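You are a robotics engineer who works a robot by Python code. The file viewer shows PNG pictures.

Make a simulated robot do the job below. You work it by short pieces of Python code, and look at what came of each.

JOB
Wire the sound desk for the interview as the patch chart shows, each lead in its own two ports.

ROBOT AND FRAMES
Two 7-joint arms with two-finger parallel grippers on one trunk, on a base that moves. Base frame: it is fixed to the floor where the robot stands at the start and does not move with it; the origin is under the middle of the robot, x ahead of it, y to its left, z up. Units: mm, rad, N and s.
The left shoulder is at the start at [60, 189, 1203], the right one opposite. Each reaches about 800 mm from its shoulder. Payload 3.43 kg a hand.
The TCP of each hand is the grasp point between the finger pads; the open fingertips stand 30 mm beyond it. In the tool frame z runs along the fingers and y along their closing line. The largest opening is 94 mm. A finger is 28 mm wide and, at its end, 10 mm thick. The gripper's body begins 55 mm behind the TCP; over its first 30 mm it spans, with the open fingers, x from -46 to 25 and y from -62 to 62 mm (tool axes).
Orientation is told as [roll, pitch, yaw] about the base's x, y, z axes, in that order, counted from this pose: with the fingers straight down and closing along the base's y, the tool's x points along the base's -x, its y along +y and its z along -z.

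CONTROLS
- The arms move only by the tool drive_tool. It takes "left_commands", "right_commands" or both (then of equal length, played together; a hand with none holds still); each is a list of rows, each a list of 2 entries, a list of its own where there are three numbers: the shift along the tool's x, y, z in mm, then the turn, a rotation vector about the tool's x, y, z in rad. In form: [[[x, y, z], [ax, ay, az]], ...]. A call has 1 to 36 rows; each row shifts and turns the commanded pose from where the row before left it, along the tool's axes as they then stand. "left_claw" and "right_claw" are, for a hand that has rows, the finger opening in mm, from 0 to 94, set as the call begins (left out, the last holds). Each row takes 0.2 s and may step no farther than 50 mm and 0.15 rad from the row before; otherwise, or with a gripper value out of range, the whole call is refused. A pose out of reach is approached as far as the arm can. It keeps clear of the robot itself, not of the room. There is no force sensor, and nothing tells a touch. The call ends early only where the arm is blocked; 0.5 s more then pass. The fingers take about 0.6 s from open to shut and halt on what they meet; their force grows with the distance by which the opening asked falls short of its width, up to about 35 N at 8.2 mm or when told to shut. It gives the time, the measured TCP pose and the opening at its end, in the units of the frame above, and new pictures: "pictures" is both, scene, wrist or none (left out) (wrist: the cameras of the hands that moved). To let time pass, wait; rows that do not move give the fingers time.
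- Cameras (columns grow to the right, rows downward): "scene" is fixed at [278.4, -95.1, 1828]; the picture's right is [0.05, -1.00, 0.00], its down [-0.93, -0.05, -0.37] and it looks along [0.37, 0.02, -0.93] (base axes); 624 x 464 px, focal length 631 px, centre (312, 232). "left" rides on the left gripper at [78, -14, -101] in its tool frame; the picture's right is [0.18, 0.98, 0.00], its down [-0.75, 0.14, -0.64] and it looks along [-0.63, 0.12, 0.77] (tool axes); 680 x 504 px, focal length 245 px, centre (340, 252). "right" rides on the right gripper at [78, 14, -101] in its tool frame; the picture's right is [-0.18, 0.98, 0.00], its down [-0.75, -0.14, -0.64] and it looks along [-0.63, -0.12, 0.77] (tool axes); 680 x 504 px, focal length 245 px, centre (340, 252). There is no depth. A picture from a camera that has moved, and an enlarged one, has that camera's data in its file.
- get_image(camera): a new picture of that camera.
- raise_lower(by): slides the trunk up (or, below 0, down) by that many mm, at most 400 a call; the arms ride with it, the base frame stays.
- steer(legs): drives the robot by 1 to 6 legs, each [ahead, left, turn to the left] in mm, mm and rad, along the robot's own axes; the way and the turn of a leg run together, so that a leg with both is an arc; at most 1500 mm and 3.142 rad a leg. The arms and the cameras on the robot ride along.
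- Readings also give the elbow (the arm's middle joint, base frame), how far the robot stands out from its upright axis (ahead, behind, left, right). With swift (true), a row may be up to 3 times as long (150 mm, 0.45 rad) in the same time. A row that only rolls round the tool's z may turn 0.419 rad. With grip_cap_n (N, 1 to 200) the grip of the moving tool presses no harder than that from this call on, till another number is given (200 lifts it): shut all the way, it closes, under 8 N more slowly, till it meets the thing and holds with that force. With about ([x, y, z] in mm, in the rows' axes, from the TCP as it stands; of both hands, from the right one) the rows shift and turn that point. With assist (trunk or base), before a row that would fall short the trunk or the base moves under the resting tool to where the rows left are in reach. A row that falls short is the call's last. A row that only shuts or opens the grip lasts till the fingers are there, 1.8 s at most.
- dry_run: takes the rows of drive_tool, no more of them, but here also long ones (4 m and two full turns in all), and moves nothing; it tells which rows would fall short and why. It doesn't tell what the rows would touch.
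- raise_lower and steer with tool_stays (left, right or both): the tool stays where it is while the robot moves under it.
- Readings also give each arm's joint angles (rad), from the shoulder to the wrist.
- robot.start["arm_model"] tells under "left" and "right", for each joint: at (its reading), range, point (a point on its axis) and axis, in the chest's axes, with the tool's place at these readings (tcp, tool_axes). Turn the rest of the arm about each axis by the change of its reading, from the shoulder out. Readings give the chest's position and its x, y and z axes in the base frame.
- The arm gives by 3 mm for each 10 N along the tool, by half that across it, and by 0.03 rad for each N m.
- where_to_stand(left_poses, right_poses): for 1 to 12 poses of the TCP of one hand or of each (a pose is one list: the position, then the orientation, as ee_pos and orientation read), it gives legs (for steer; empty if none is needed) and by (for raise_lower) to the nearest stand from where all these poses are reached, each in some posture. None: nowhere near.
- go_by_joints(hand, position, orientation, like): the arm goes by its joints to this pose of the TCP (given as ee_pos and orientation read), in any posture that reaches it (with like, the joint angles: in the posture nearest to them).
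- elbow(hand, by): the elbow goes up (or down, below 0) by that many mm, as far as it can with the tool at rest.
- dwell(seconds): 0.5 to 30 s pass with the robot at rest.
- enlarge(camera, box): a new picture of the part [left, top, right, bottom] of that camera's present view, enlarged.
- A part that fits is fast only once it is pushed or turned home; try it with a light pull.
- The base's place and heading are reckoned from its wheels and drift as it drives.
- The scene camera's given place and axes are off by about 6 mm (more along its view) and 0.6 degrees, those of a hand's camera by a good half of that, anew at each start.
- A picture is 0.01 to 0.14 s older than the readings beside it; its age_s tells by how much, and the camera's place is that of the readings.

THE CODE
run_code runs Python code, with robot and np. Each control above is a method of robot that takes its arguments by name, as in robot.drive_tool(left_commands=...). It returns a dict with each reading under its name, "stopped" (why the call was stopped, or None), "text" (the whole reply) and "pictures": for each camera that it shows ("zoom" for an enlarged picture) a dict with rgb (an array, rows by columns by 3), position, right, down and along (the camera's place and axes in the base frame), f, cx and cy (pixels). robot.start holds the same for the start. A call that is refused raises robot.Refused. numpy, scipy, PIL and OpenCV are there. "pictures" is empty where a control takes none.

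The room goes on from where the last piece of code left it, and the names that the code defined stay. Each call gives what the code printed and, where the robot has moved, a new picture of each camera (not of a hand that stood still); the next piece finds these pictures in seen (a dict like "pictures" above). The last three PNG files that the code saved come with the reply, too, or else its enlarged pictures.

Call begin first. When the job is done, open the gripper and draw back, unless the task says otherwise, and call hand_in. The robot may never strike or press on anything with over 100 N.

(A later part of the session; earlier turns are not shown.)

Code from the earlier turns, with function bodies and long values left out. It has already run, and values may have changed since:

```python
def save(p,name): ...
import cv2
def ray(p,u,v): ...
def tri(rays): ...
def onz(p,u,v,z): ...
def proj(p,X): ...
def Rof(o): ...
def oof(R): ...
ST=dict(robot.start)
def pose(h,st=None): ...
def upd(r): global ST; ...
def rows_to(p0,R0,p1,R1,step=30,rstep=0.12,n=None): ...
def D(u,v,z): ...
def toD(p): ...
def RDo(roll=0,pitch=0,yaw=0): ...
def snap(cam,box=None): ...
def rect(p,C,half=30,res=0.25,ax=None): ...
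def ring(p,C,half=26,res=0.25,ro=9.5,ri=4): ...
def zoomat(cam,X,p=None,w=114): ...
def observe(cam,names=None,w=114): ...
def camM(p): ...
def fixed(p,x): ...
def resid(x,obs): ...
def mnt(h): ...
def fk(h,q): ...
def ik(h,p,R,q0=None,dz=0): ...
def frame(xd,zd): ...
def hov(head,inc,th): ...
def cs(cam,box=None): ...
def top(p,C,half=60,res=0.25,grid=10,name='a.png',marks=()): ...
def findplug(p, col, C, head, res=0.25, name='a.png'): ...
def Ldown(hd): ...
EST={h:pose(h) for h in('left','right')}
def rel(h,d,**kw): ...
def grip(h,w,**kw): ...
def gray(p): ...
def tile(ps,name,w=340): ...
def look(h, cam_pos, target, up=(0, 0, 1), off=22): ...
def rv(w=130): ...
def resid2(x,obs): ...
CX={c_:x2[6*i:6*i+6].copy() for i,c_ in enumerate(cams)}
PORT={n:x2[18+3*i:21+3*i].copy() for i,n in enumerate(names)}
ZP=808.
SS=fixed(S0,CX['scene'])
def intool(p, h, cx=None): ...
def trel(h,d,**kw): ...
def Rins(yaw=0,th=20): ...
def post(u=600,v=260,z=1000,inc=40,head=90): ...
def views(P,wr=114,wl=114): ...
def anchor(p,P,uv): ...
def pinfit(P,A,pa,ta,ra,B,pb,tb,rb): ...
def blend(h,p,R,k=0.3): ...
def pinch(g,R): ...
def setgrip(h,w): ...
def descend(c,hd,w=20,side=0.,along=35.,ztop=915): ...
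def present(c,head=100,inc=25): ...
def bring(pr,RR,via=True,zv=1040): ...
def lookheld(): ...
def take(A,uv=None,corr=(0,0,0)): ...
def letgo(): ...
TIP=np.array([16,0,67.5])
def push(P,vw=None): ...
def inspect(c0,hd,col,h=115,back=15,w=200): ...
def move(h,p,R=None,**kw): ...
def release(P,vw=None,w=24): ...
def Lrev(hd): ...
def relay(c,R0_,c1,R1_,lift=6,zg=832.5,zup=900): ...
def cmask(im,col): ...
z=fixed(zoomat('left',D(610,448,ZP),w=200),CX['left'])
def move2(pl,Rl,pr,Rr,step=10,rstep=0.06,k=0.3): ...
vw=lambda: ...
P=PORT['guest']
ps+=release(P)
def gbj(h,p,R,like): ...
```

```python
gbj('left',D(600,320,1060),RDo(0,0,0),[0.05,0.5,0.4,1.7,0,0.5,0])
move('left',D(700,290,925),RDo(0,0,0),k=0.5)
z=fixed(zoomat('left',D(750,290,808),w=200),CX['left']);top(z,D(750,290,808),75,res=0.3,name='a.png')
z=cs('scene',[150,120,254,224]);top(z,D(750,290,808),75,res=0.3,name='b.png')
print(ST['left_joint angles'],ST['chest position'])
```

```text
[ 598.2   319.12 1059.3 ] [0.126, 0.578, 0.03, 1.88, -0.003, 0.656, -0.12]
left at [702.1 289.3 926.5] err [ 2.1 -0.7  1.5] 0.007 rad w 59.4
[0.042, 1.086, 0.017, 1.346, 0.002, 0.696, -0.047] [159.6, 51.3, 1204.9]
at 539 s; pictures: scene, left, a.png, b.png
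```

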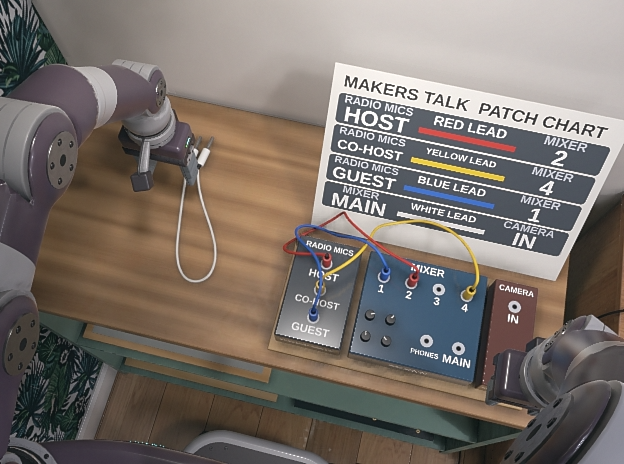

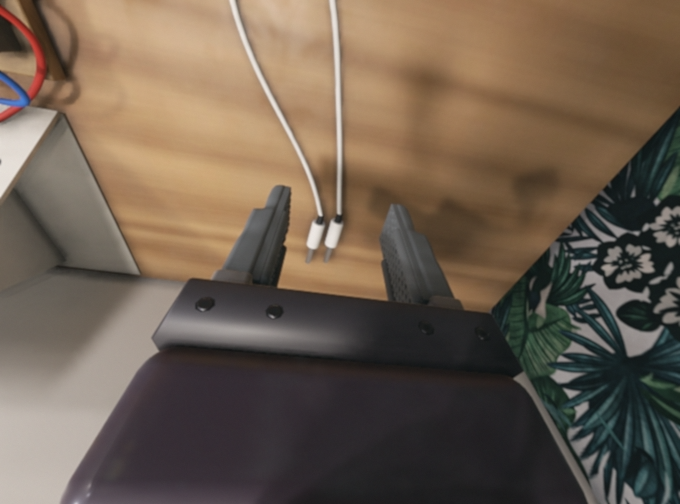

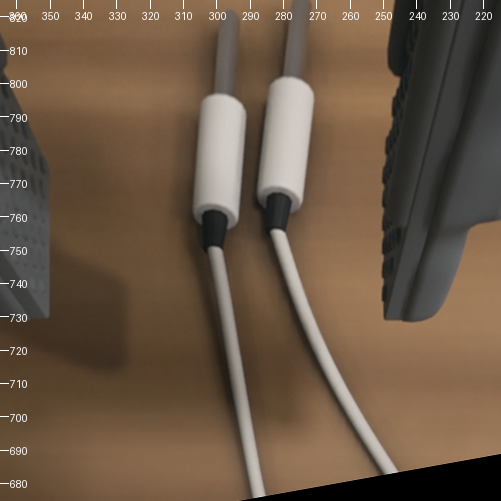

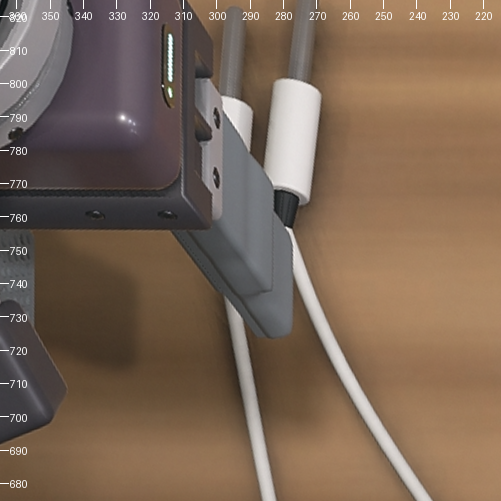

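```python
R=RDo(0,0,9)
setgrip('left',13)
move('left',D(722,294.5,865),R,step=14,k=0.3,quiet=True)
move('left',D(722,294.5,843),R,step=8,k=0.3)
p=cs('left',[280,140,400,230]);ps=[p]
move('left',D(722,294.5,831),R,step=4,k=0)
ps.append(cs('left',[280,160,400,250]))
tile(ps,'a.png',w=450);print(ST['left_joint angles'],ST['chest position'])
```

```text
left at [723.62 295.99 842.9 ] err [ 1.62  1.49 -0.1 ] 0.005 rad w 12.9
left at [721.95 294.65 830.9 ] err [-0.05  0.15 -0.1 ] 0.003 rad w 12.9
[0.049, 1.389, 0.009, 1.063, 0.002, 0.675, 0.106] [158.4, 51.5, 1204.1]
at 543 s; pictures: scene, left, a.png
```

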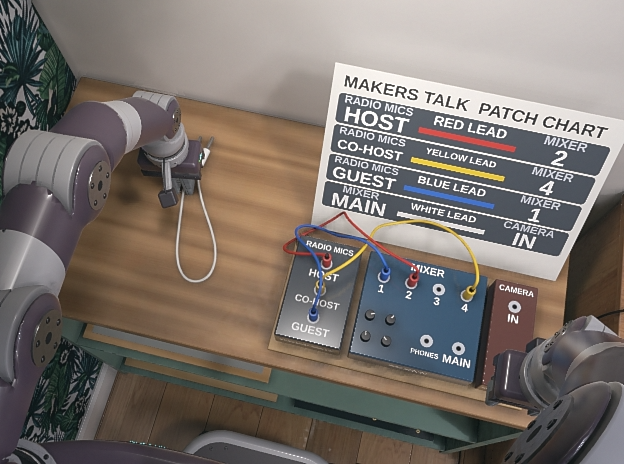

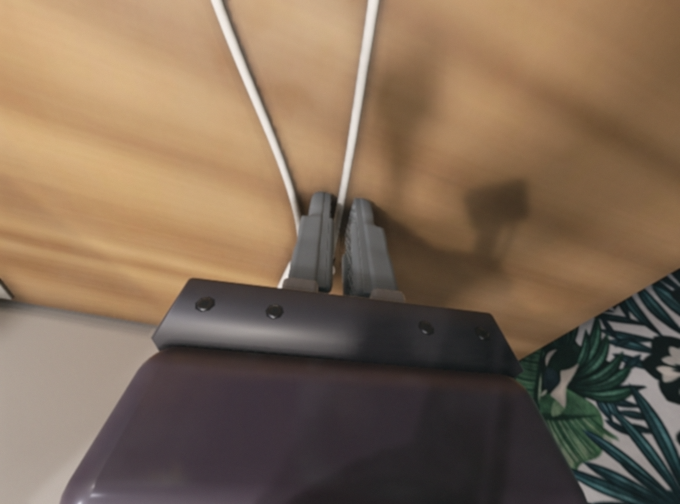

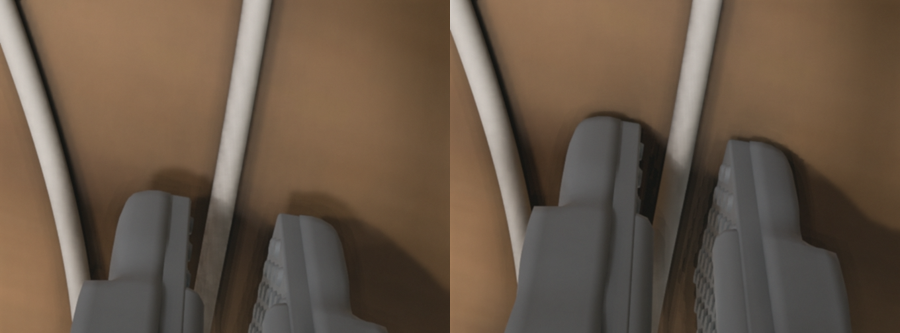

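```python
grip('left',0,grip_cap_n=10)
move('left',D(690,350,833),RDo(0,0,45),step=6,rstep=0.05,k=0.1,quiet=True)
move('left',D(640,400,833),RDo(0,0,80),step=6,rstep=0.05,k=0.1,quiet=True)
move('left',D(625,365,833),RDo(0,0,85),step=6,rstep=0.05,k=0.1)
setgrip('left',22)
rel('left',[0,0,70],step=14,quiet=True)
move('left',D(690,280,925),RDo(0,0,0),k=0.5,claw=60,quiet=True)
z=fixed(zoomat('left',D(780,279,808),w=160),CX['left']);c2,h2=findplug(z,'white',D(783,279,ZP),0,name='a.png')
```

```text
left width 4.0
left at [626.45 366.   833.4 ] err [1.45 1.   0.4 ] 0.007 rad w 4.0
white centre [790.4  304.35 808.  ] head -4.4 size [13.68 33.41]
at 558 s; pictures: scene, left, a.png
```

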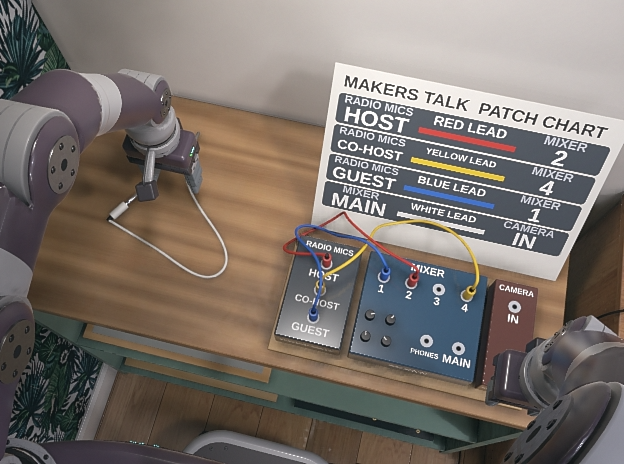

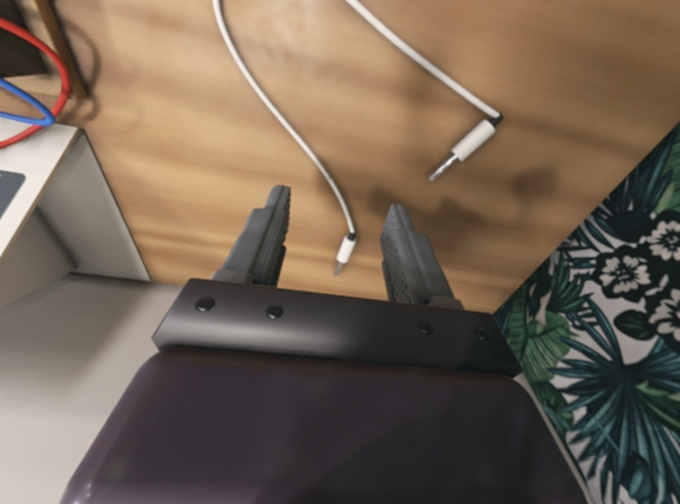

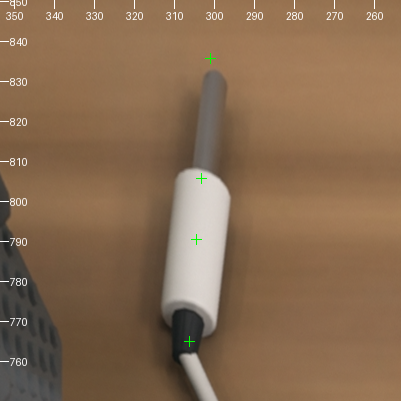

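```python
c0=onz(SS,120,210,ZP);print(toD(c0))
z=fixed(zoomat('left',c0,w=200),CX['left']);c1,h1=findplug(z,'white',c0,-25,name='b.png')
move('left',c1+D(15,-5,110),RDo(0,0,h1),k=0.5,quiet=True)
z=fixed(zoomat('left',c1,w=200),CX['left']);c1,h1=findplug(z,'white',c1,-25,name='b.png')
relay(c1,RDo(0,0,h1),D(600,385,ZP),RDo(0,0,110))
move('left',D(700,340,930),RDo(0,0,30),k=0.5,quiet=True)
move('left',D(735,304,915),RDo(0,-12,0),k=0.5,quiet=True,claw=50)
z=fixed(zoomat('left',c2,w=160),CX['left']);c2,h2=findplug(z,'white',c2,0,name='a.png')
```

```text
[650.03 387.15 808.  ]
white centre [650.04 387.04 808.  ] head -29.5 size [14.06 31.32]
white centre [651.01 388.64 808.  ] head -30.1 size [ 9.02 31.08]
left at [653.85 387.15 848.6 ] err [ 2.84 -1.49 -1.4 ] 0.005 rad w 26.7
left width 12.7
white centre [788.1  286.01 808.  ] head -4.8 size [12.78 32.9 ]
at 584 s; pictures: scene, left, b.png, a.png
```

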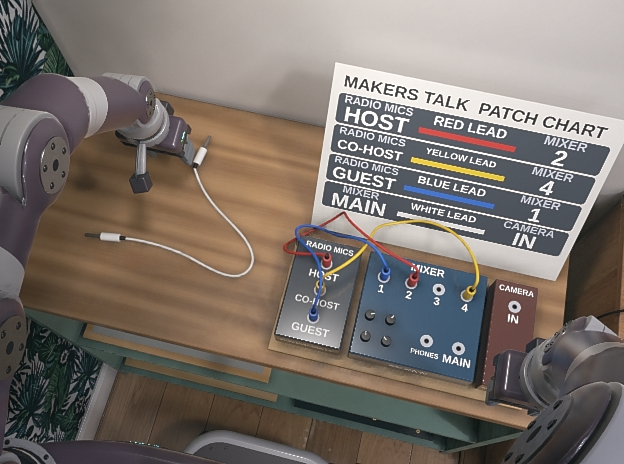

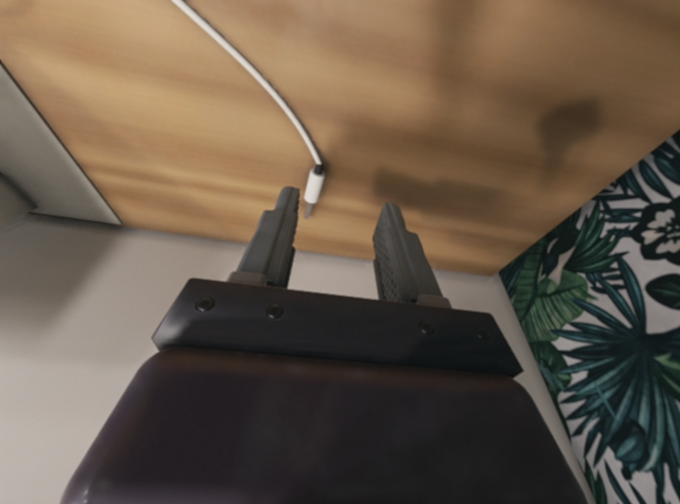

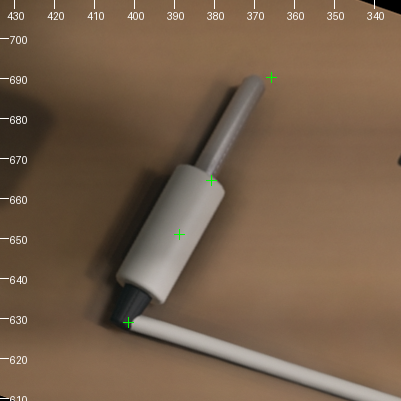

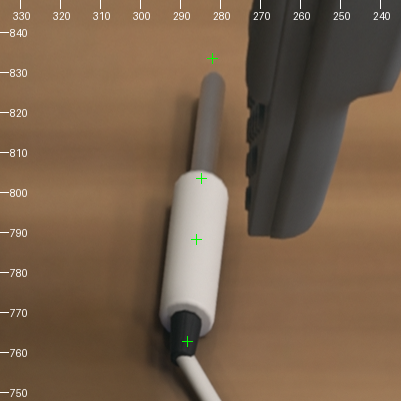

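```python
Ra=RDo(0,-12,h2);Rb=RDo(0,-12,95)
ca=c2+D(-2,0,0);cb=D(685,370,ZP)
pa=ca-Ra[:,2]*25;pb=cb-Rb[:,2]*25
print(toD(Ra[:,2]),ik('left',np.array([pa[0],pa[1],835]),Ra),ik('left',np.array([pb[0],pb[1],835]),Rb))
relay(pa,Ra,pb,Rb,zg=835,zup=880)
move('left',D(620,340,950),RDo(0,0,20),k=0.5,quiet=True)
move('left',D(600,300,1000),RDo(0,0,-30),k=0.5,quiet=True)
# hand-over options for the second white plug, near the mixer
for cu,cv,cz in [(500,-20,1030),(480,20,1020)]:
  for head,inc in [(100,25),(100,40),(80,35),(60,30),(70,40)]:
    a,RL,RR=hov(head,inc,20);cc=D(cu,cv,cz)
    ql,el=ik('left',cc+a*33-RL[:,2]*24,RL,[0,.5,.3,1.8,.8,.5,-2]);qr,er=ik('right',cc-RR[:,2]*23,RR,[-.2,.6,.5,1.6,1.3,.8,.5]);q2,e2=ik('right',cc-RR[:,2]*100,RR,qr)
    print(cu,cv,head,inc,ql,round(el,1),qr,round(er,1),round(q2[5],2),round(e2,1))
```

```text
[ 0.21 -0.02 -0.98] (array([ 0.04,  1.44,  0.07,  0.84,  0.05,  0.59, -0.16]), np.float64(0.0009501621109327057)) (array([ 0.11,  1.17,  0.34,  1.02, -0.36,  0.63,  1.85]), np.float64(0.00217432802466669))
left width 13.0
500 -20 100 25 [-0.54  0.27  0.45  1.98  1.16  0.36 -1.95] 0.0 [0.21 0.6  0.06 2.16 0.94 0.94 0.36] 0.0 0.94 30.4
500 -20 100 40 [-0.42  0.09  0.87  1.82  1.69  0.57 -2.56] 0.0 [0.08 0.26 0.44 2.   0.78 0.76 0.66] 0.0 0.94 0.0
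500 -20 80 35 [-0.39  0.39  0.46  1.84  1.17  0.66 -2.39] 0.0 [0.15 0.17 0.51 2.12 1.15 0.68 0.55] 0.0 0.85 0.0
500 -20 60 30 [-0.42  0.56  0.28  1.72  0.76  0.8  -2.28] 0.0 [0.17 0.02 0.69 2.21 1.64 0.65 0.35] 0.0 0.74 0.0
500 -20 70 40 [-0.34  0.51  0.4   1.76  1.08  0.82 -2.48] 0.0 [0.07 0.12 0.49 2.21 1.26 0.53 0.67] 0.0 0.7 0.0
480 20 100 25 [-0.46  0.11  0.66  2.    1.28  0.36 -2.16] 0.0 [0.1  0.32 0.55 1.97 1.05 0.9  0.37] 0.0 0.94 13.9
480 20 100 40 [-0.31 -0.    0.97  1.89  1.7   0.61 -2.69] 0.0 [-0.05  0.23  0.47  2.07  0.93  0.67  0.62] 0.0 0.87 0.0
480 20 80 35 [-0.3   0.3   0.57  1.92  1.21  0.66 -2.54] 0.0 [0.   0.12 0.59 2.17 1.36 0.62 0.46] 0.0 0.76 0.0
480 20 60 30 [-0.35  0.48  0.35  1.83  0.8   0.76 -2.42] 0.0 [-0.01 -0.07  0.81  2.22  1.9   0.62  0.26] 0.0 0.67 0.0
480 20 70 40 [-0.25  0.45  0.48  1.84  1.09  0.81 -2.62] 0.0 [-0.09  0.05  0.59  2.23  1.5   0.47  0.57] 0.0 0.59 0.0
at 606 s; pictures: scene, left
```

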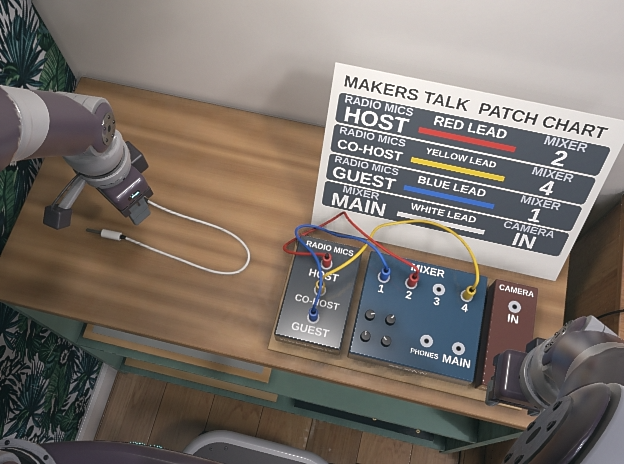

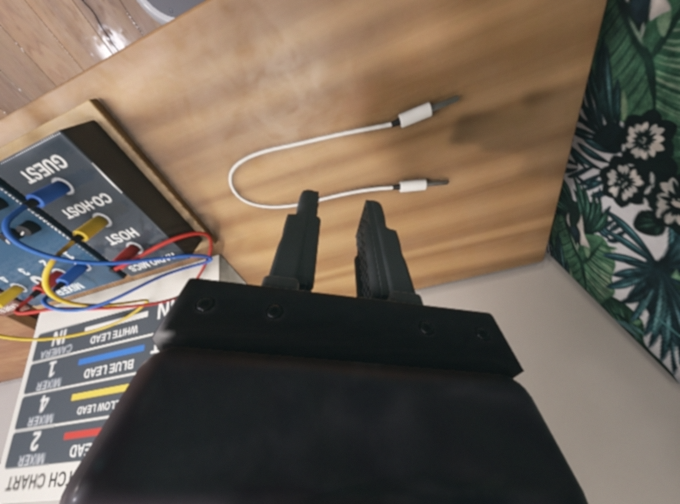

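```python
_cmask2=cmask
def cmask(im,col):
    if col!='white': return _cmask2(im,col)
    hsv=cv2.cvtColor(im,cv2.COLOR_RGB2HSV).astype(int);h,s,v=hsv[...,0],hsv[...,1],hsv[...,2]
    return ((s<62)&(v>75)).astype(np.uint8)
c0=onz(SS,110,235,ZP);print(toD(c0))
z=fixed(zoomat('scene',c0,w=104),CX['scene']);c0,h0=findplug(z,'white',c0,95,name=None)
setgrip('left',40)
c,hd=inspect(c0,h0,'white',h=120,back=15)
```

```text
[601.97 387.65 808.  ]
white centre [602.87 386.89 808.  ] head 90.2 size [14.21 32.42]
white centre [605.72 385.35 808.  ] head 91.6 size [13.59 31.41]
at 609 s; pictures: scene, left, a.png
```

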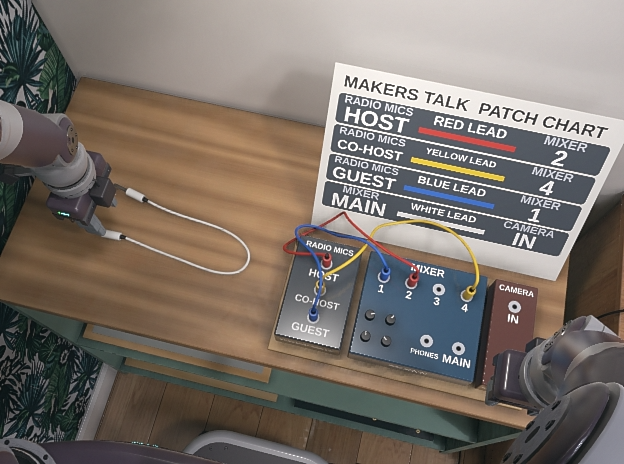

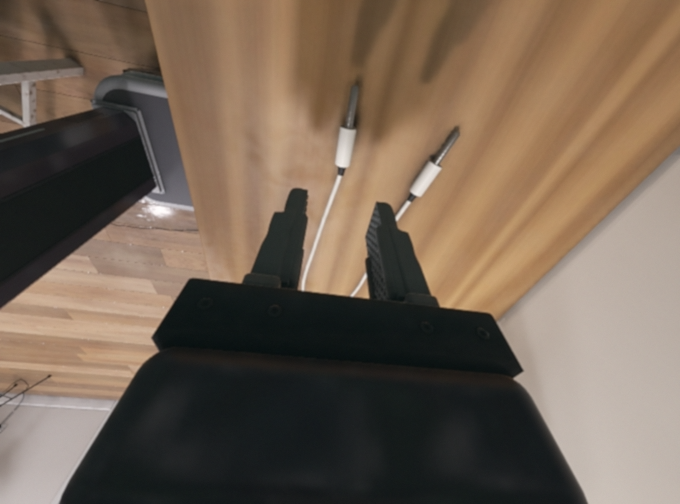

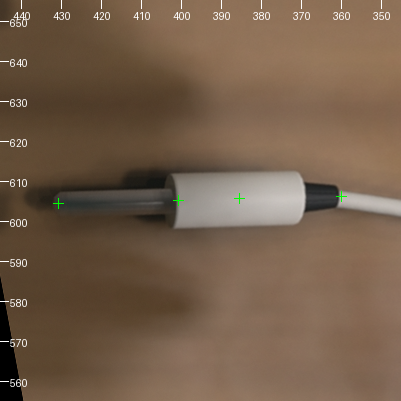

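```python
g,R=descend(c+D(-1,0.7,0),91,w=22,ztop=900)
pinch(g,R)
assert ST['left_width']>3.5
rel('left',[0,-20,45],step=6,quiet=True)
pr,RR=present(D(570,215,950))
bring(pr,RR,zv=1090)
A,B=lookheld()
```

```text
left at [605.03 420.74 830.7 ] err [ 0.92 -0.31  0.4 ] 0.004 rad w 21.6
left width 5.1
left width 4.7
left at [604.34 420.6  860.2 ] err [ 0.23 -0.44 -0.1 ] 0.004 rad w 4.7
left at [564.21 254.94 957.4 ] err [ 1.16  0.5  -0.4 ] 0.005 rad w 4.7
right at [ 580.52  161.65 1004.6 ] err [ 0.94  0.96 -0.55] 0.004 rad w 39.7
at 635 s; pictures: scene, right, left, a.png, b.png
```

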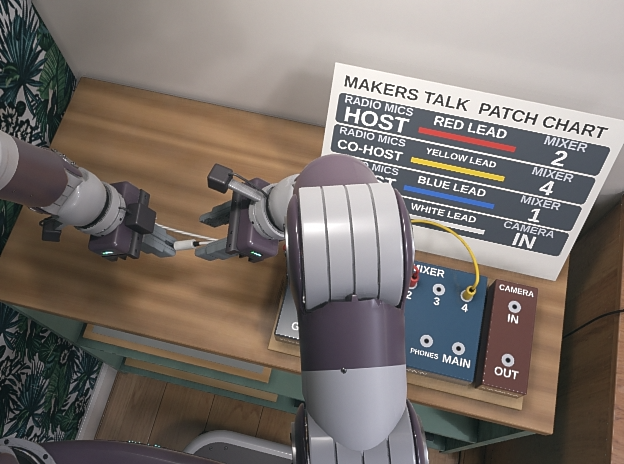

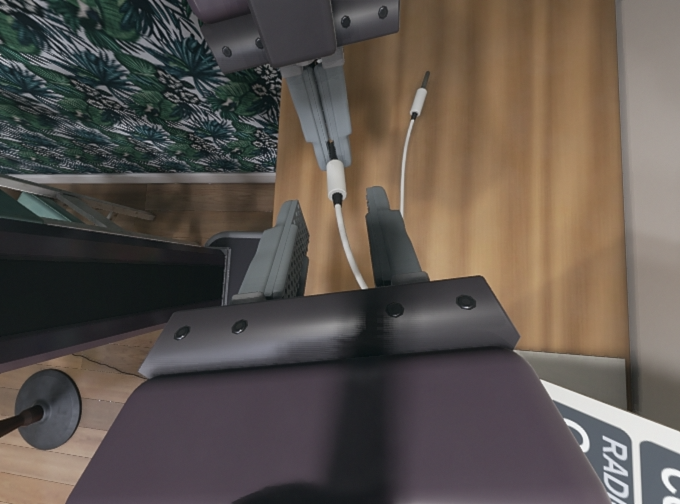

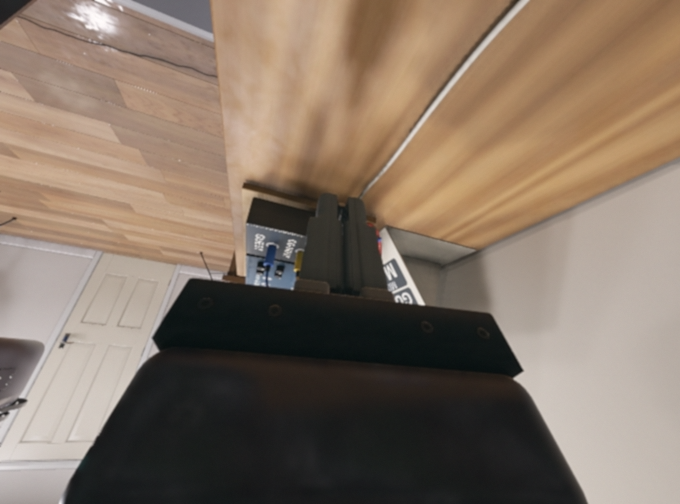

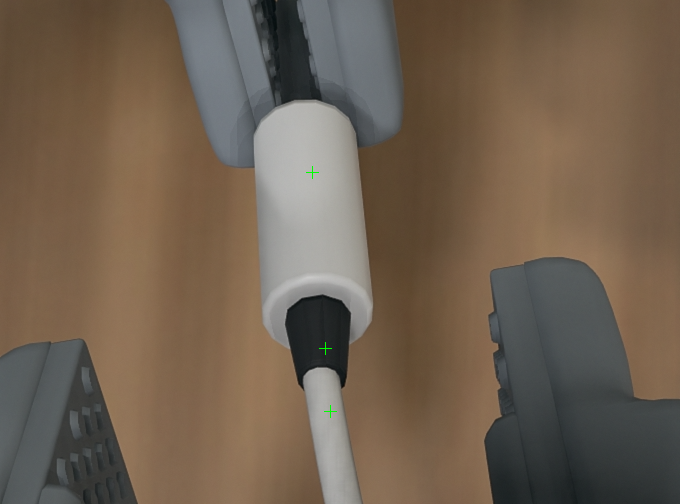

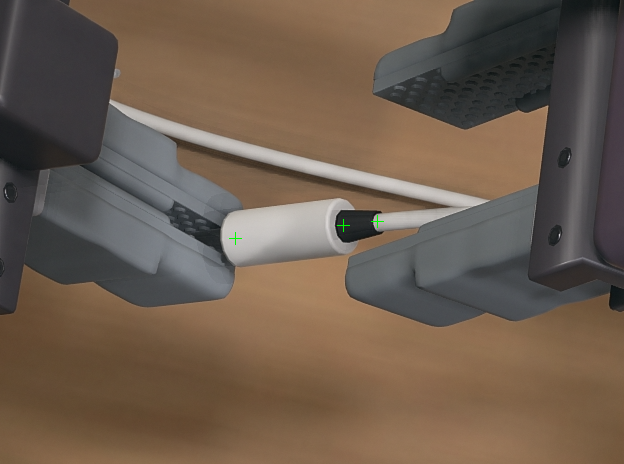

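```python
tl,Rl=EST['left'];Q=[]
for ra,rb in [((305.5,148),(231,239)),((318,320),(341,226)),((325,378),(377,222))]:
    X,e=tri([ray(A,*ra),ray(B,*rb)]);Q.append(Rl.T@(X-tl));print(Q[-1],e)
corr=(Q[0]+Q[1])/2-[-33,0,24]+[-0.7,0,0];corr[1]=0.5;print(corr)
ps=take(A,corr=corr);letgo()
move('left',D(590,370,985),RDo(0,0,-70),quiet=True)
R=Rins(20);move('right',D(530,150,930)-R@TIP,R,step=12,rstep=0.07)
print(ST['left_joint angles'])
save(snap('scene',[40,120,320,330]),'a.png')
```

```text
[-16.81  -0.68  21.11] [0.94, 0.94]
[-48.92  -0.53  20.97] [1.47, 1.47]
[-58.43  -0.21  21.53] [1.92, 1.92]
[-0.57  0.5  -2.96]
advance [ 2.52  0.38 52.48]
right at [573.9  200.29 970.5 ] err [0.3  0.84 0.89] 0.004 rad w 33.7
right width 12.4
right at [ 523.75  146.55 1000.8 ] err [ 1.31 -0.69  1.9 ] 0.007 rad w 12.4
[0.25, 0.581, 0.319, 1.728, -0.003, 0.511, -1.468]
at 648 s; pictures: scene, right, left, a.png
```

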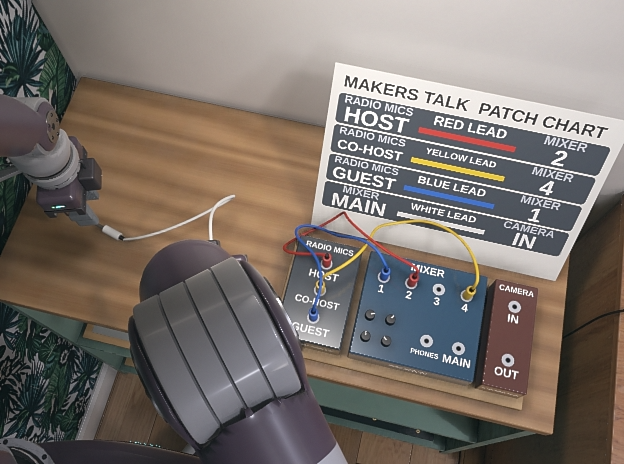

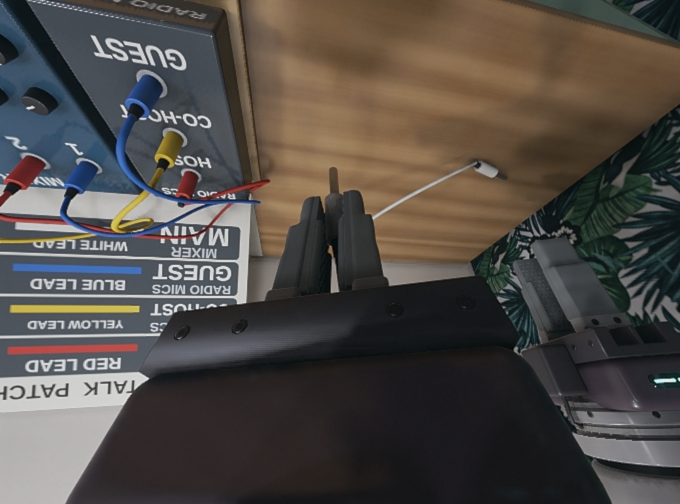

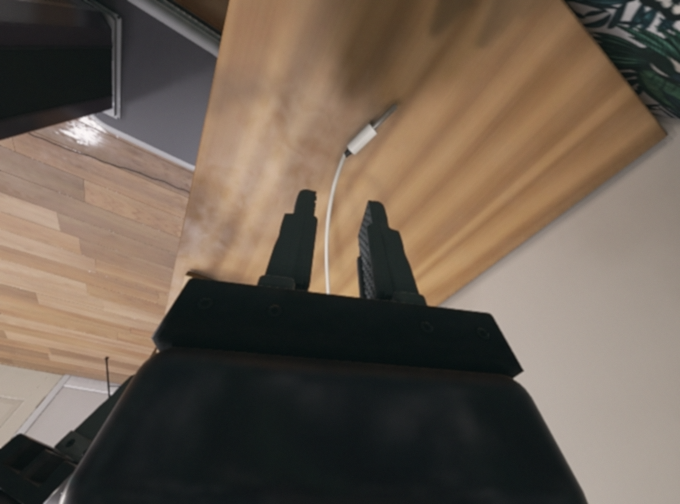

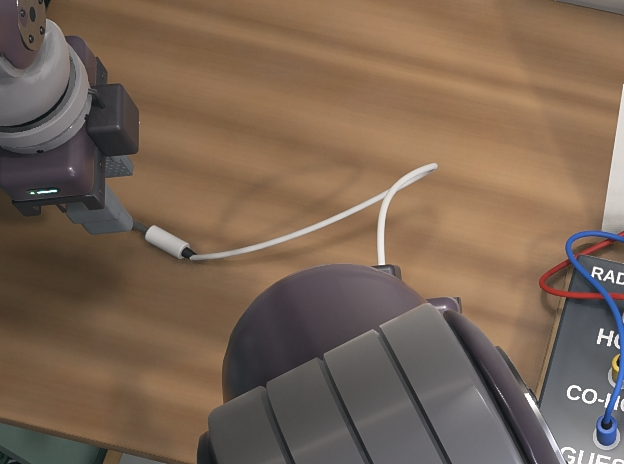

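```python
c0=onz(SS,115,233,ZP)
z=fixed(zoomat('scene',c0,w=104),CX['scene']);c0,h0=findplug(z,'white',c0,70,name=None)
c,hd=inspect(c0,h0,'white',h=120,back=15)
assert np.linalg.norm(c-c0)<5 and abs(hd-h0)<4
c=0.7*c+0.3*c0;hd=(hd+h0)/2
g,R=descend(c,hd,w=22,ztop=900)
p=pinch(g,R);tile([p,cs('left',[280,170,400,260])],'b.png')
```

```text
white centre [580.32 394.19 808.  ] head 74.6 size [13.81 32.63]
white centre [581.79 393.37 808.  ] head 75.6 size [17.6  29.78]
left at [591.35 427.78 830.3 ] err [1.03 0.33 0.  ] 0.004 rad w 21.8
left width 5.4
left width 4.8
left at [590.83 426.25 860.7 ] err [ 0.5  -1.19  0.4 ] 0.006 rad w 4.8
at 660 s; pictures: scene, left, a.png, b.png
```

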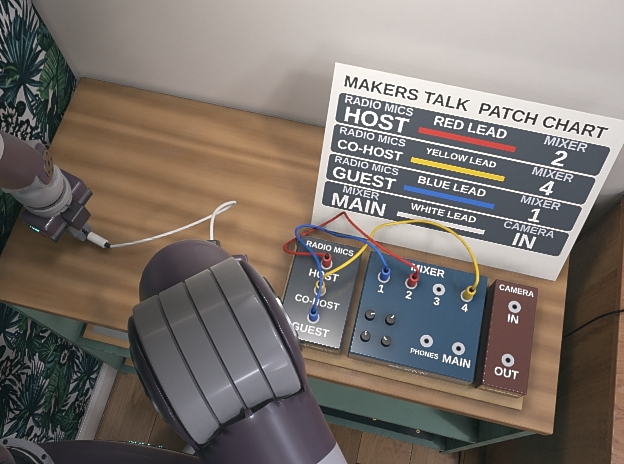

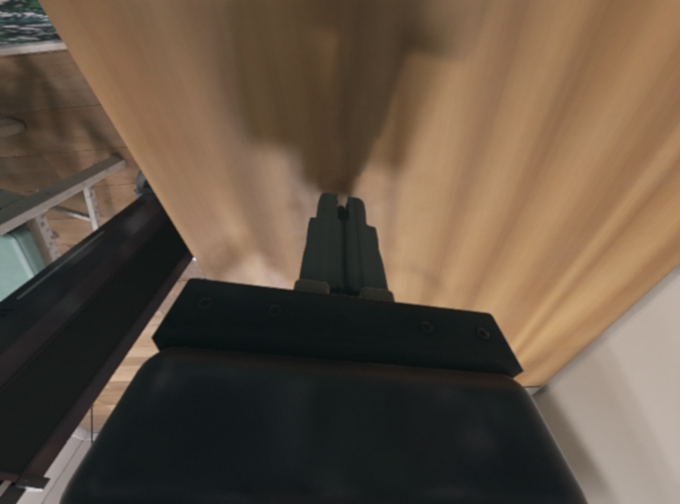

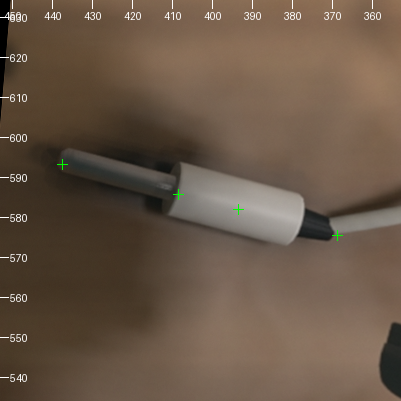

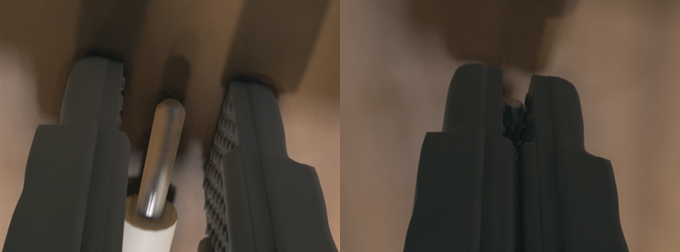

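```python
P=PORT['in'];R=Rins(5)
rel('left',[0,-10,45],step=6,quiet=True)
move2(D(540,410,1060),hov(85,20,20)[1],D(500,110,1020)-Rins(15)@TIP,Rins(15))
move2(D(500,220,1110),hov(85,28,20)[1],D(520,-100,1050)-R@TIP,R)
print(ST['left_joint angles'],ST['right_joint angles'])
move2(D(505,50,1090),hov(90,40,20)[1],D(615,-286,1010)-R@TIP,R)
print(ST['left_joint angles'],ST['right_joint angles'])
print(ik('left',D(510,35,1050),hov(100,52,20)[1]))
```

```text
left [ 540.59  410.58 1059.4 ] err 1.0 w 4.8
right [ 491.76  109.54 1088.9 ] err 1.7 w 12.4
left [ 497.59  219.02 1109.7 ] err 2.6 w 4.8
right [ 511.81 -102.18 1118.4 ] err 1.6 w 12.4
[0.148, 0.201, 0.155, 2.162, 0.648, 0.86, -2.293] [0.007, 0.079, -0.031, 2.485, 0.141, 0.265, -0.23]
left [ 503.58   50.72 1091.5 ] err 2.2 w 4.8
right [ 606.66 -287.2  1079.  ] err 0.6 w 12.4
[-0.286, 0.264, 0.274, 2.114, 1.258, 0.7, -2.375] [0.511, 0.49, 0.024, 1.944, 0.482, 0.438, -1.016]
(array([-0.26,  0.3 ,  0.54,  2.05,  1.81,  0.83, -2.84]), np.float64(0.001039163953281165))
at 677 s; pictures: scene, right, left
```

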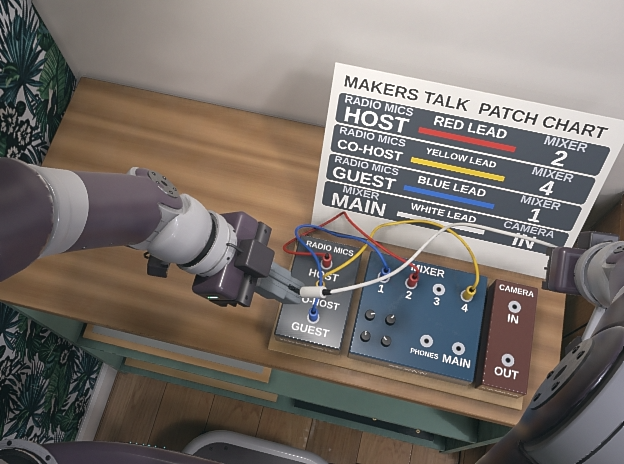

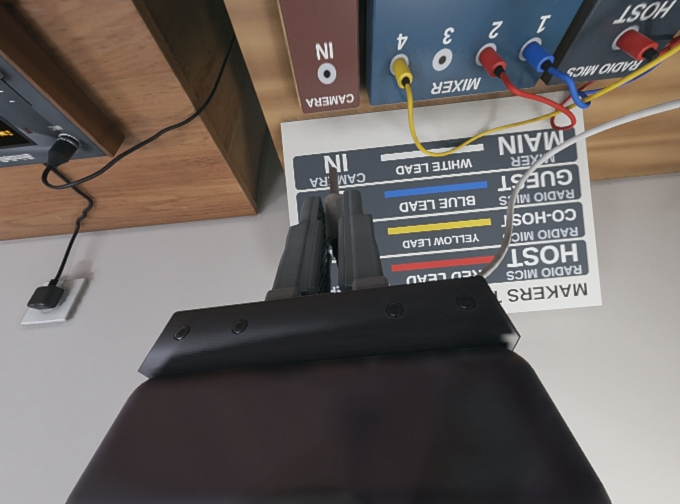

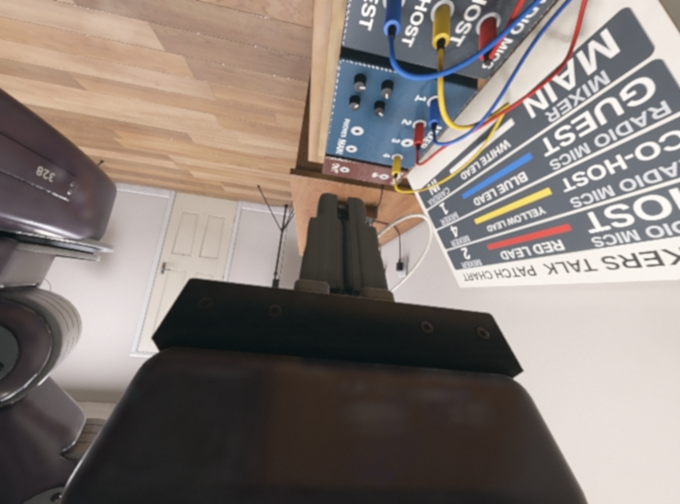

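```python
move2(D(510,25,1060),hov(90,46,20)[1],P+[0,0,60]-R@TIP,R)
move('right',P+[0,0,12]-R@TIP,R,step=8)
A,B=views(P,114,100);save(A,'a.png');save(B,'b.png');print(proj(A,P),proj(B,P))
```

```text
left [ 508.73   25.54 1058.3 ] err 2.2 w 4.8
right [ 612.47 -288.32  984.2 ] err 2.6 w 12.4
right at [ 614.4  -287.23  936.7 ] err [-0.23 -0.19 -0.25] 0.003 rad w 12.4
[317.77 190.32] [332.09 207.87]
at 681 s; pictures: scene, right, left, a.png, b.png
```

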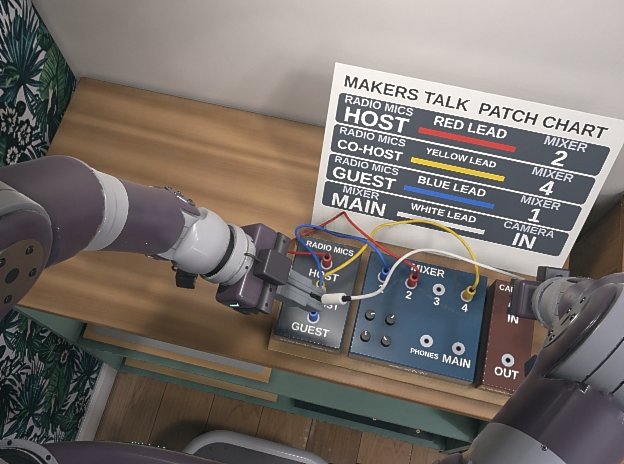

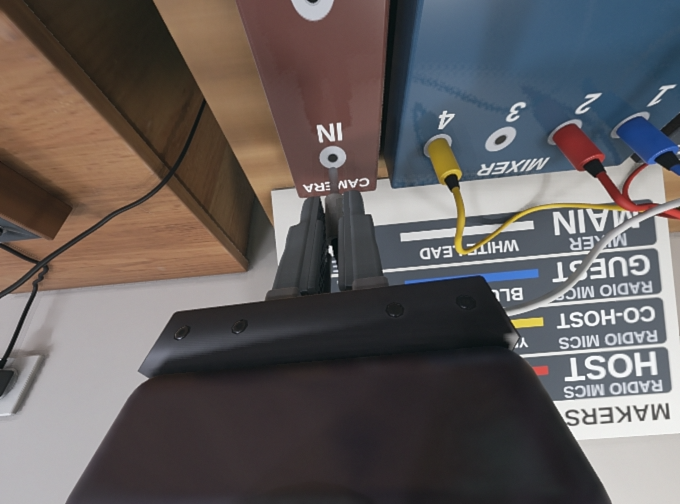

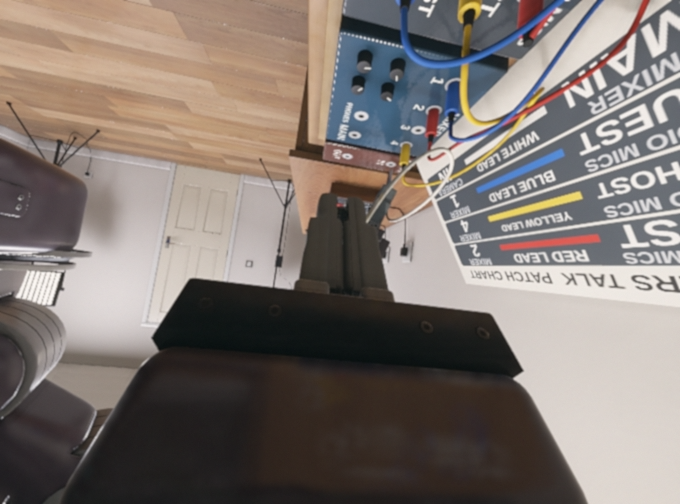

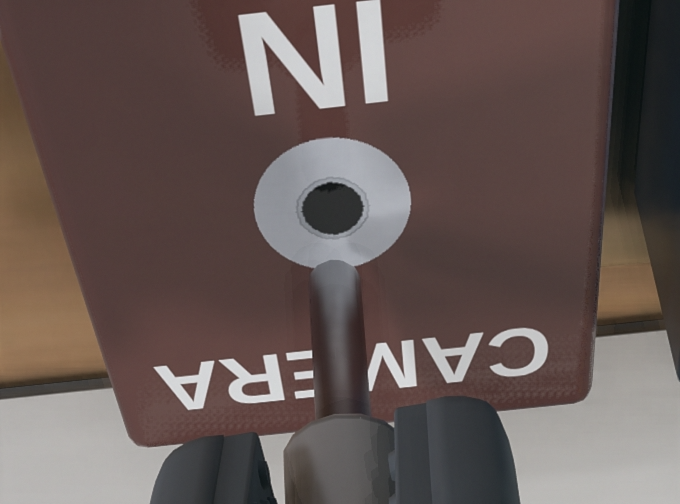

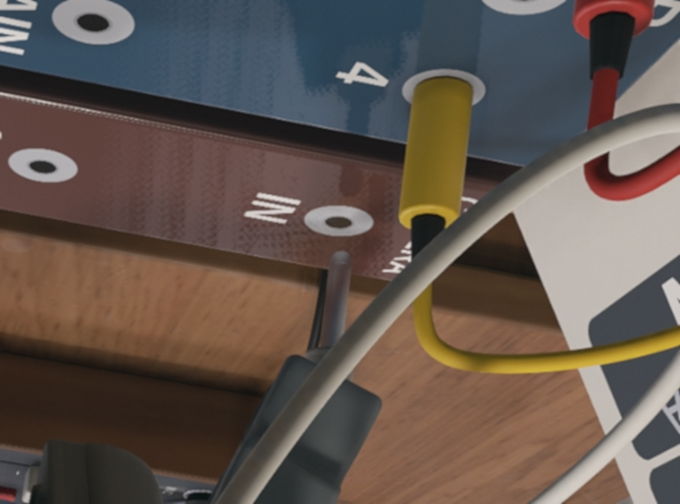

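```python
d,ax=pinfit(P,A,(333,208),(335,285),(343,413),B,(339,222),(340.5,261),(333,335))
move('right',EST['right'][0]-d+[0,0,5.5],step=4,k=0)
A,B=views(P,70,50);tile([A,B],'a.png',w=450)
```

```text
tip ball rel port [ 2.04 -0.46 10.98] [0.22, 0.22] axis [ -1.54   0.29 -99.99]
right at [ 613.2  -287.87  932.4 ] err [ 0.67 -1.23  1.01] 0.004 rad w 12.4
at 682 s; pictures: scene, right, a.png
```

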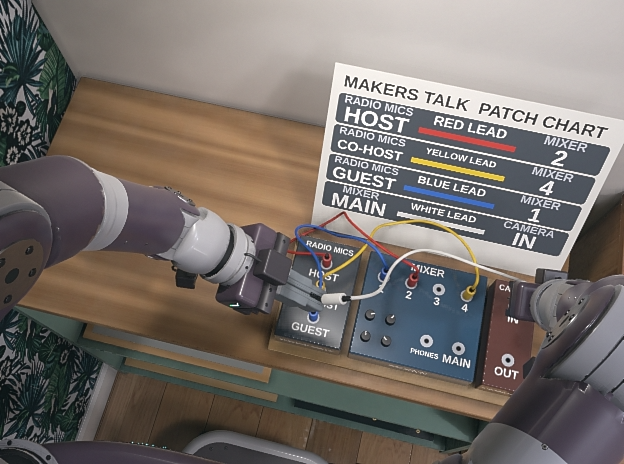

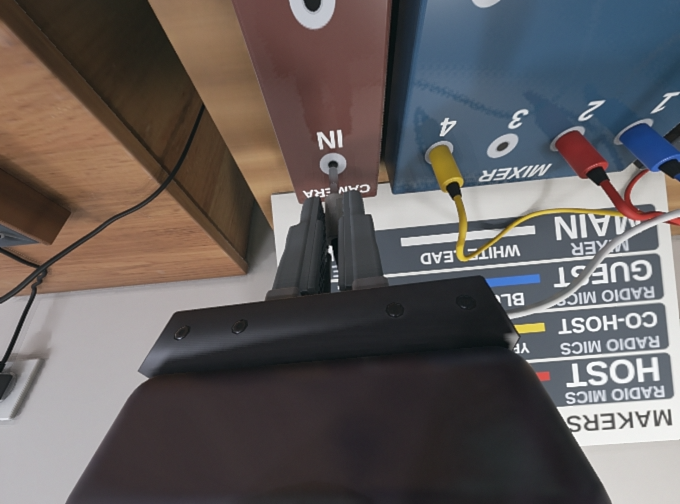

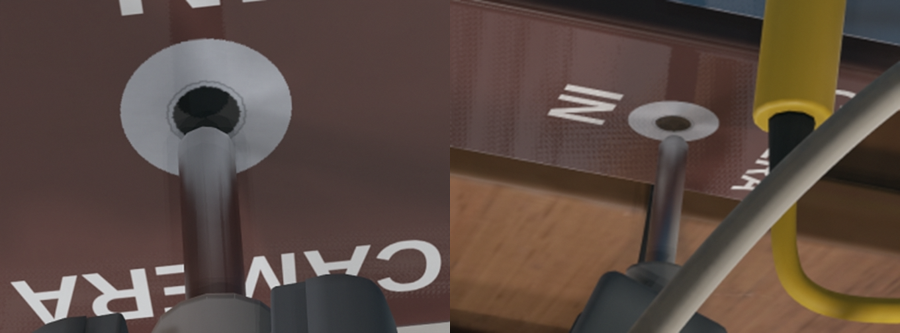

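```python
rel('right',[-0.4,0,0],k=0,quiet=True)
vw=lambda: list(views(P,70,50))
ps=push(P,vw);ps+=release(P,vw);tile(ps,'a.png',w=400)
```

```text
lag 0.7
right at [ 611.62 -287.06  911.  ] err [-0.51 -0.42  3.61] 0.006 rad w 12.4
lag 3.6
right at [ 612.26 -287.75  900.6 ] err [ 0.13 -1.11  4.21] 0.006 rad w 12.4
right at [ 612.68 -287.26  898.1 ] err [ 0.55 -0.62  3.71] 0.007 rad w 12.4
right at [ 612.68 -287.26  898.1 ] err [ 0.55 -0.62  5.71] 0.007 rad w 12.4
right at [ 612.68 -287.26  898.1 ] err [ 0.55 -0.62  7.71] 0.006 rad w 12.4
travel 33.3 lag 7.7
after pull moved 0.1
right at [ 612.74 -287.04  898.1 ] err [ 0.61 -0.41  5.2 ] 0.003 rad w 12.4
final 0.1
at 696 s; pictures: scene, right, a.png
```

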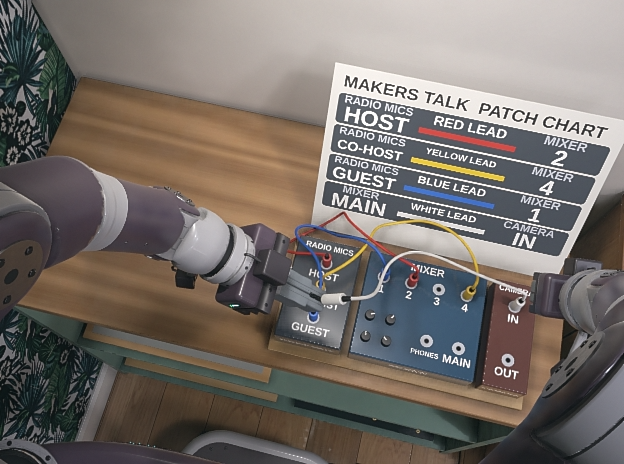

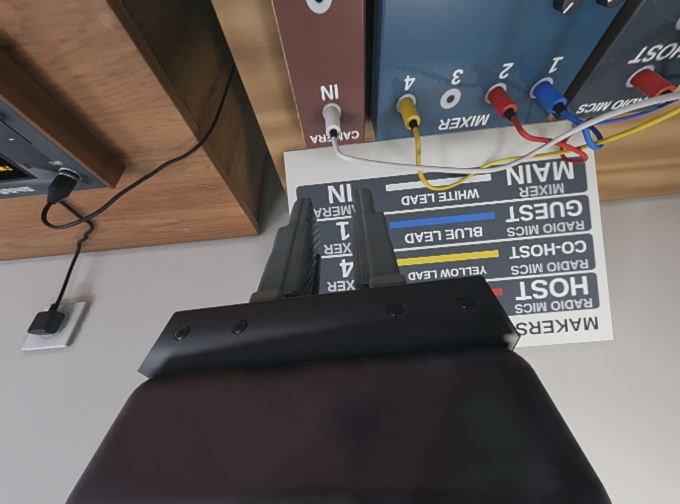

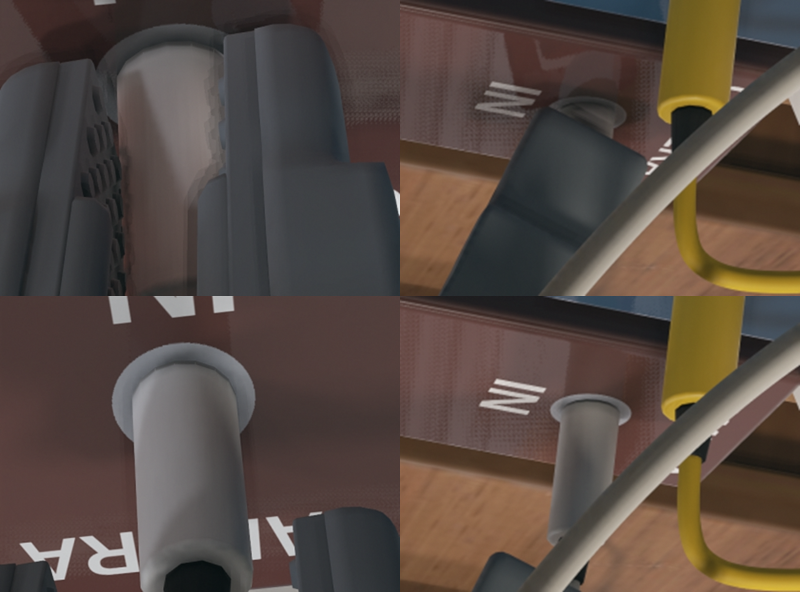

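```python
setgrip('right',40)
move('right',D(520,-250,1140),RDo(5,-5,10),quiet=True,k=0.5)
pr,RR=present(D(500,-15,1035),head=80,inc=35)
p0,R0=EST['right'];print(robot.dry_run(right_commands=rows_to(p0,R0,pr-RR[:,2]*110,RR))['text'])
bring(pr,RR,via=False)
print(ST['left_joint angles'],ST['right_joint angles'])
A,B=lookheld()
```

```text
left at [ 507.77   25.76 1036.2 ] err [0.69 0.58 0.47] 0.003 rad w 4.8
right hand would fall short: row 6, 7, 8, 9, 11 (row 6: joint 6 at its end (1 is at the shoulder); short by 6.0 mm and 0.087 rad; another posture of the arm reaches the last pose; with assist the robot looks for a place from which the rows are in reach)
right at [ 509.32 -202.56 1138.8 ] err [  22.57 -112.43   -5.15] 1.401 rad w 40.5
time_s: 701.6
left_ee_pos: [503.3, -70.7, 1035.8]
left_orientation: [0.003, -0.611, -1.939]
left_width: 4.8
left_joint angles: [-0.377, 0.443, 0.302, 1.96, 1.171, 0.656, -2.405]
left_elbow: [423.7, 116.6, 1435.4]
right_ee_pos: [461.9, -295.1, 1138.8]
right_orientation: [0.214, 0.108, -0.548]
right_w
Traceback (most recent call last):
  File "code90", line 5, in <module>
    bring(pr,RR,via=False)
    ~~~~~^^^^^^^^^^^^^^^^^
  File "code41", line 21, in bring
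    move('right',pr-RR[:,2]*110,RR,quiet=True,k=0.5)
    ~~~~^^^^^^^^^^^^^^^^^^^^^^^^^^^^^^^^^^^^^^^^^^^^
  File "code50", line 5, in move
    EST[h]=pose(h);print(r['text'][:300]);raise RuntimeError('fell short')
                                          ^^^^^^^^^^^^^^^^^^^^^^^^^^^^^^^^
RuntimeError: fell short
at 702 s; pictures: scene, right, left
```

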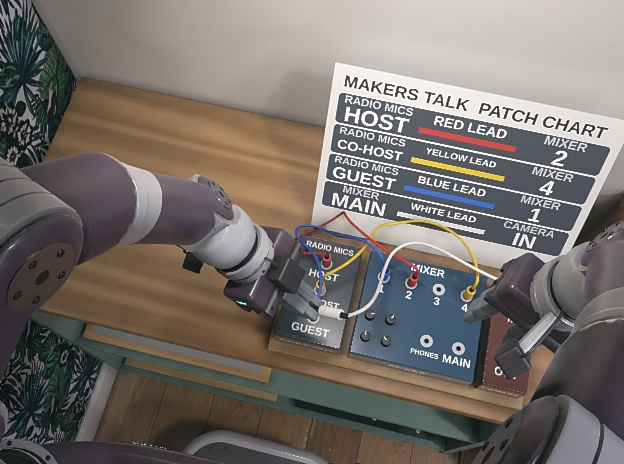

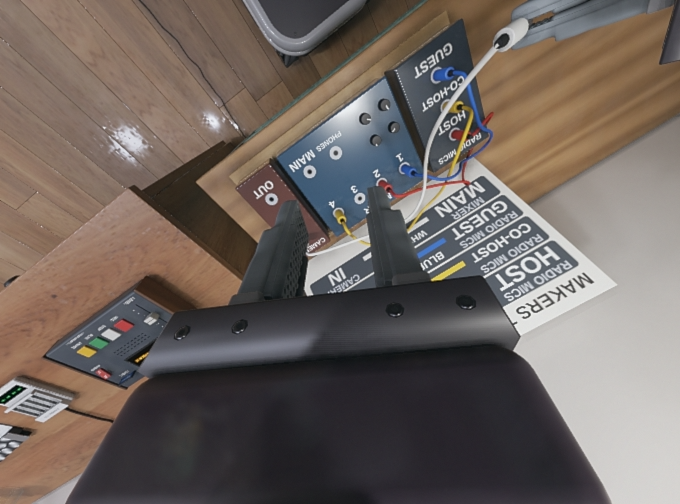

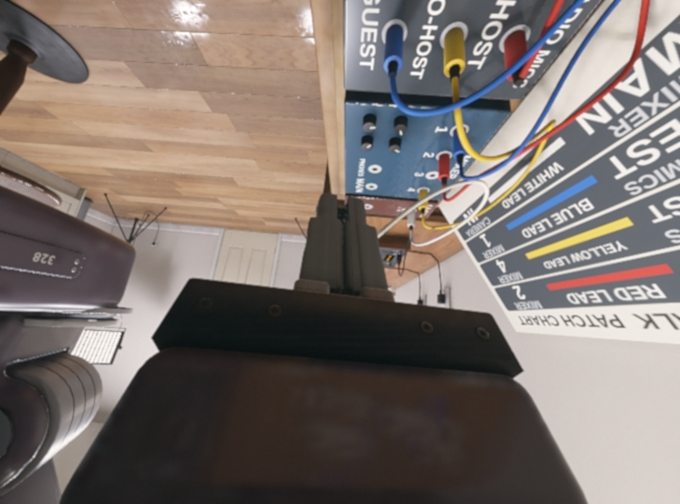

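```python
print(ST['right_joint angles'])
def plan(h,wps,step=25,rstep=0.12):
    p0,R0=EST[h];rows=[]
    for p,R in wps: rows+=rows_to(p0,R0,p,R,step,rstep);p0,R0=np.array(p,float),R
    return rows
wps=[(D(485,-150,1120),RDo(0,0,-100)),(pr-RR[:,2]*75,RR),(pr,RR)]
rows=plan('right',wps,40,0.15);print(len(rows),robot.dry_run(right_commands=rows)['text'])
q=ST['right_joint angles']
for p,R in wps:
    q,e=ik('right',p,R,q);print(q,e)
```

```text
[0.433, 0.26, 0.016, 2.037, 0.251, 0.967, -0.22]
17 every row is in reach
[ 0.15  0.11  0.07  2.24 -0.    0.71  1.6 ] 0.002104061094671448
[0.29 0.1  0.26 2.22 0.86 0.85 0.78] 0.0013209577044146798
[0.13 0.19 0.44 2.16 1.15 0.68 0.58] 0.0005490895671875625
at 702 s; pictures: scene
```

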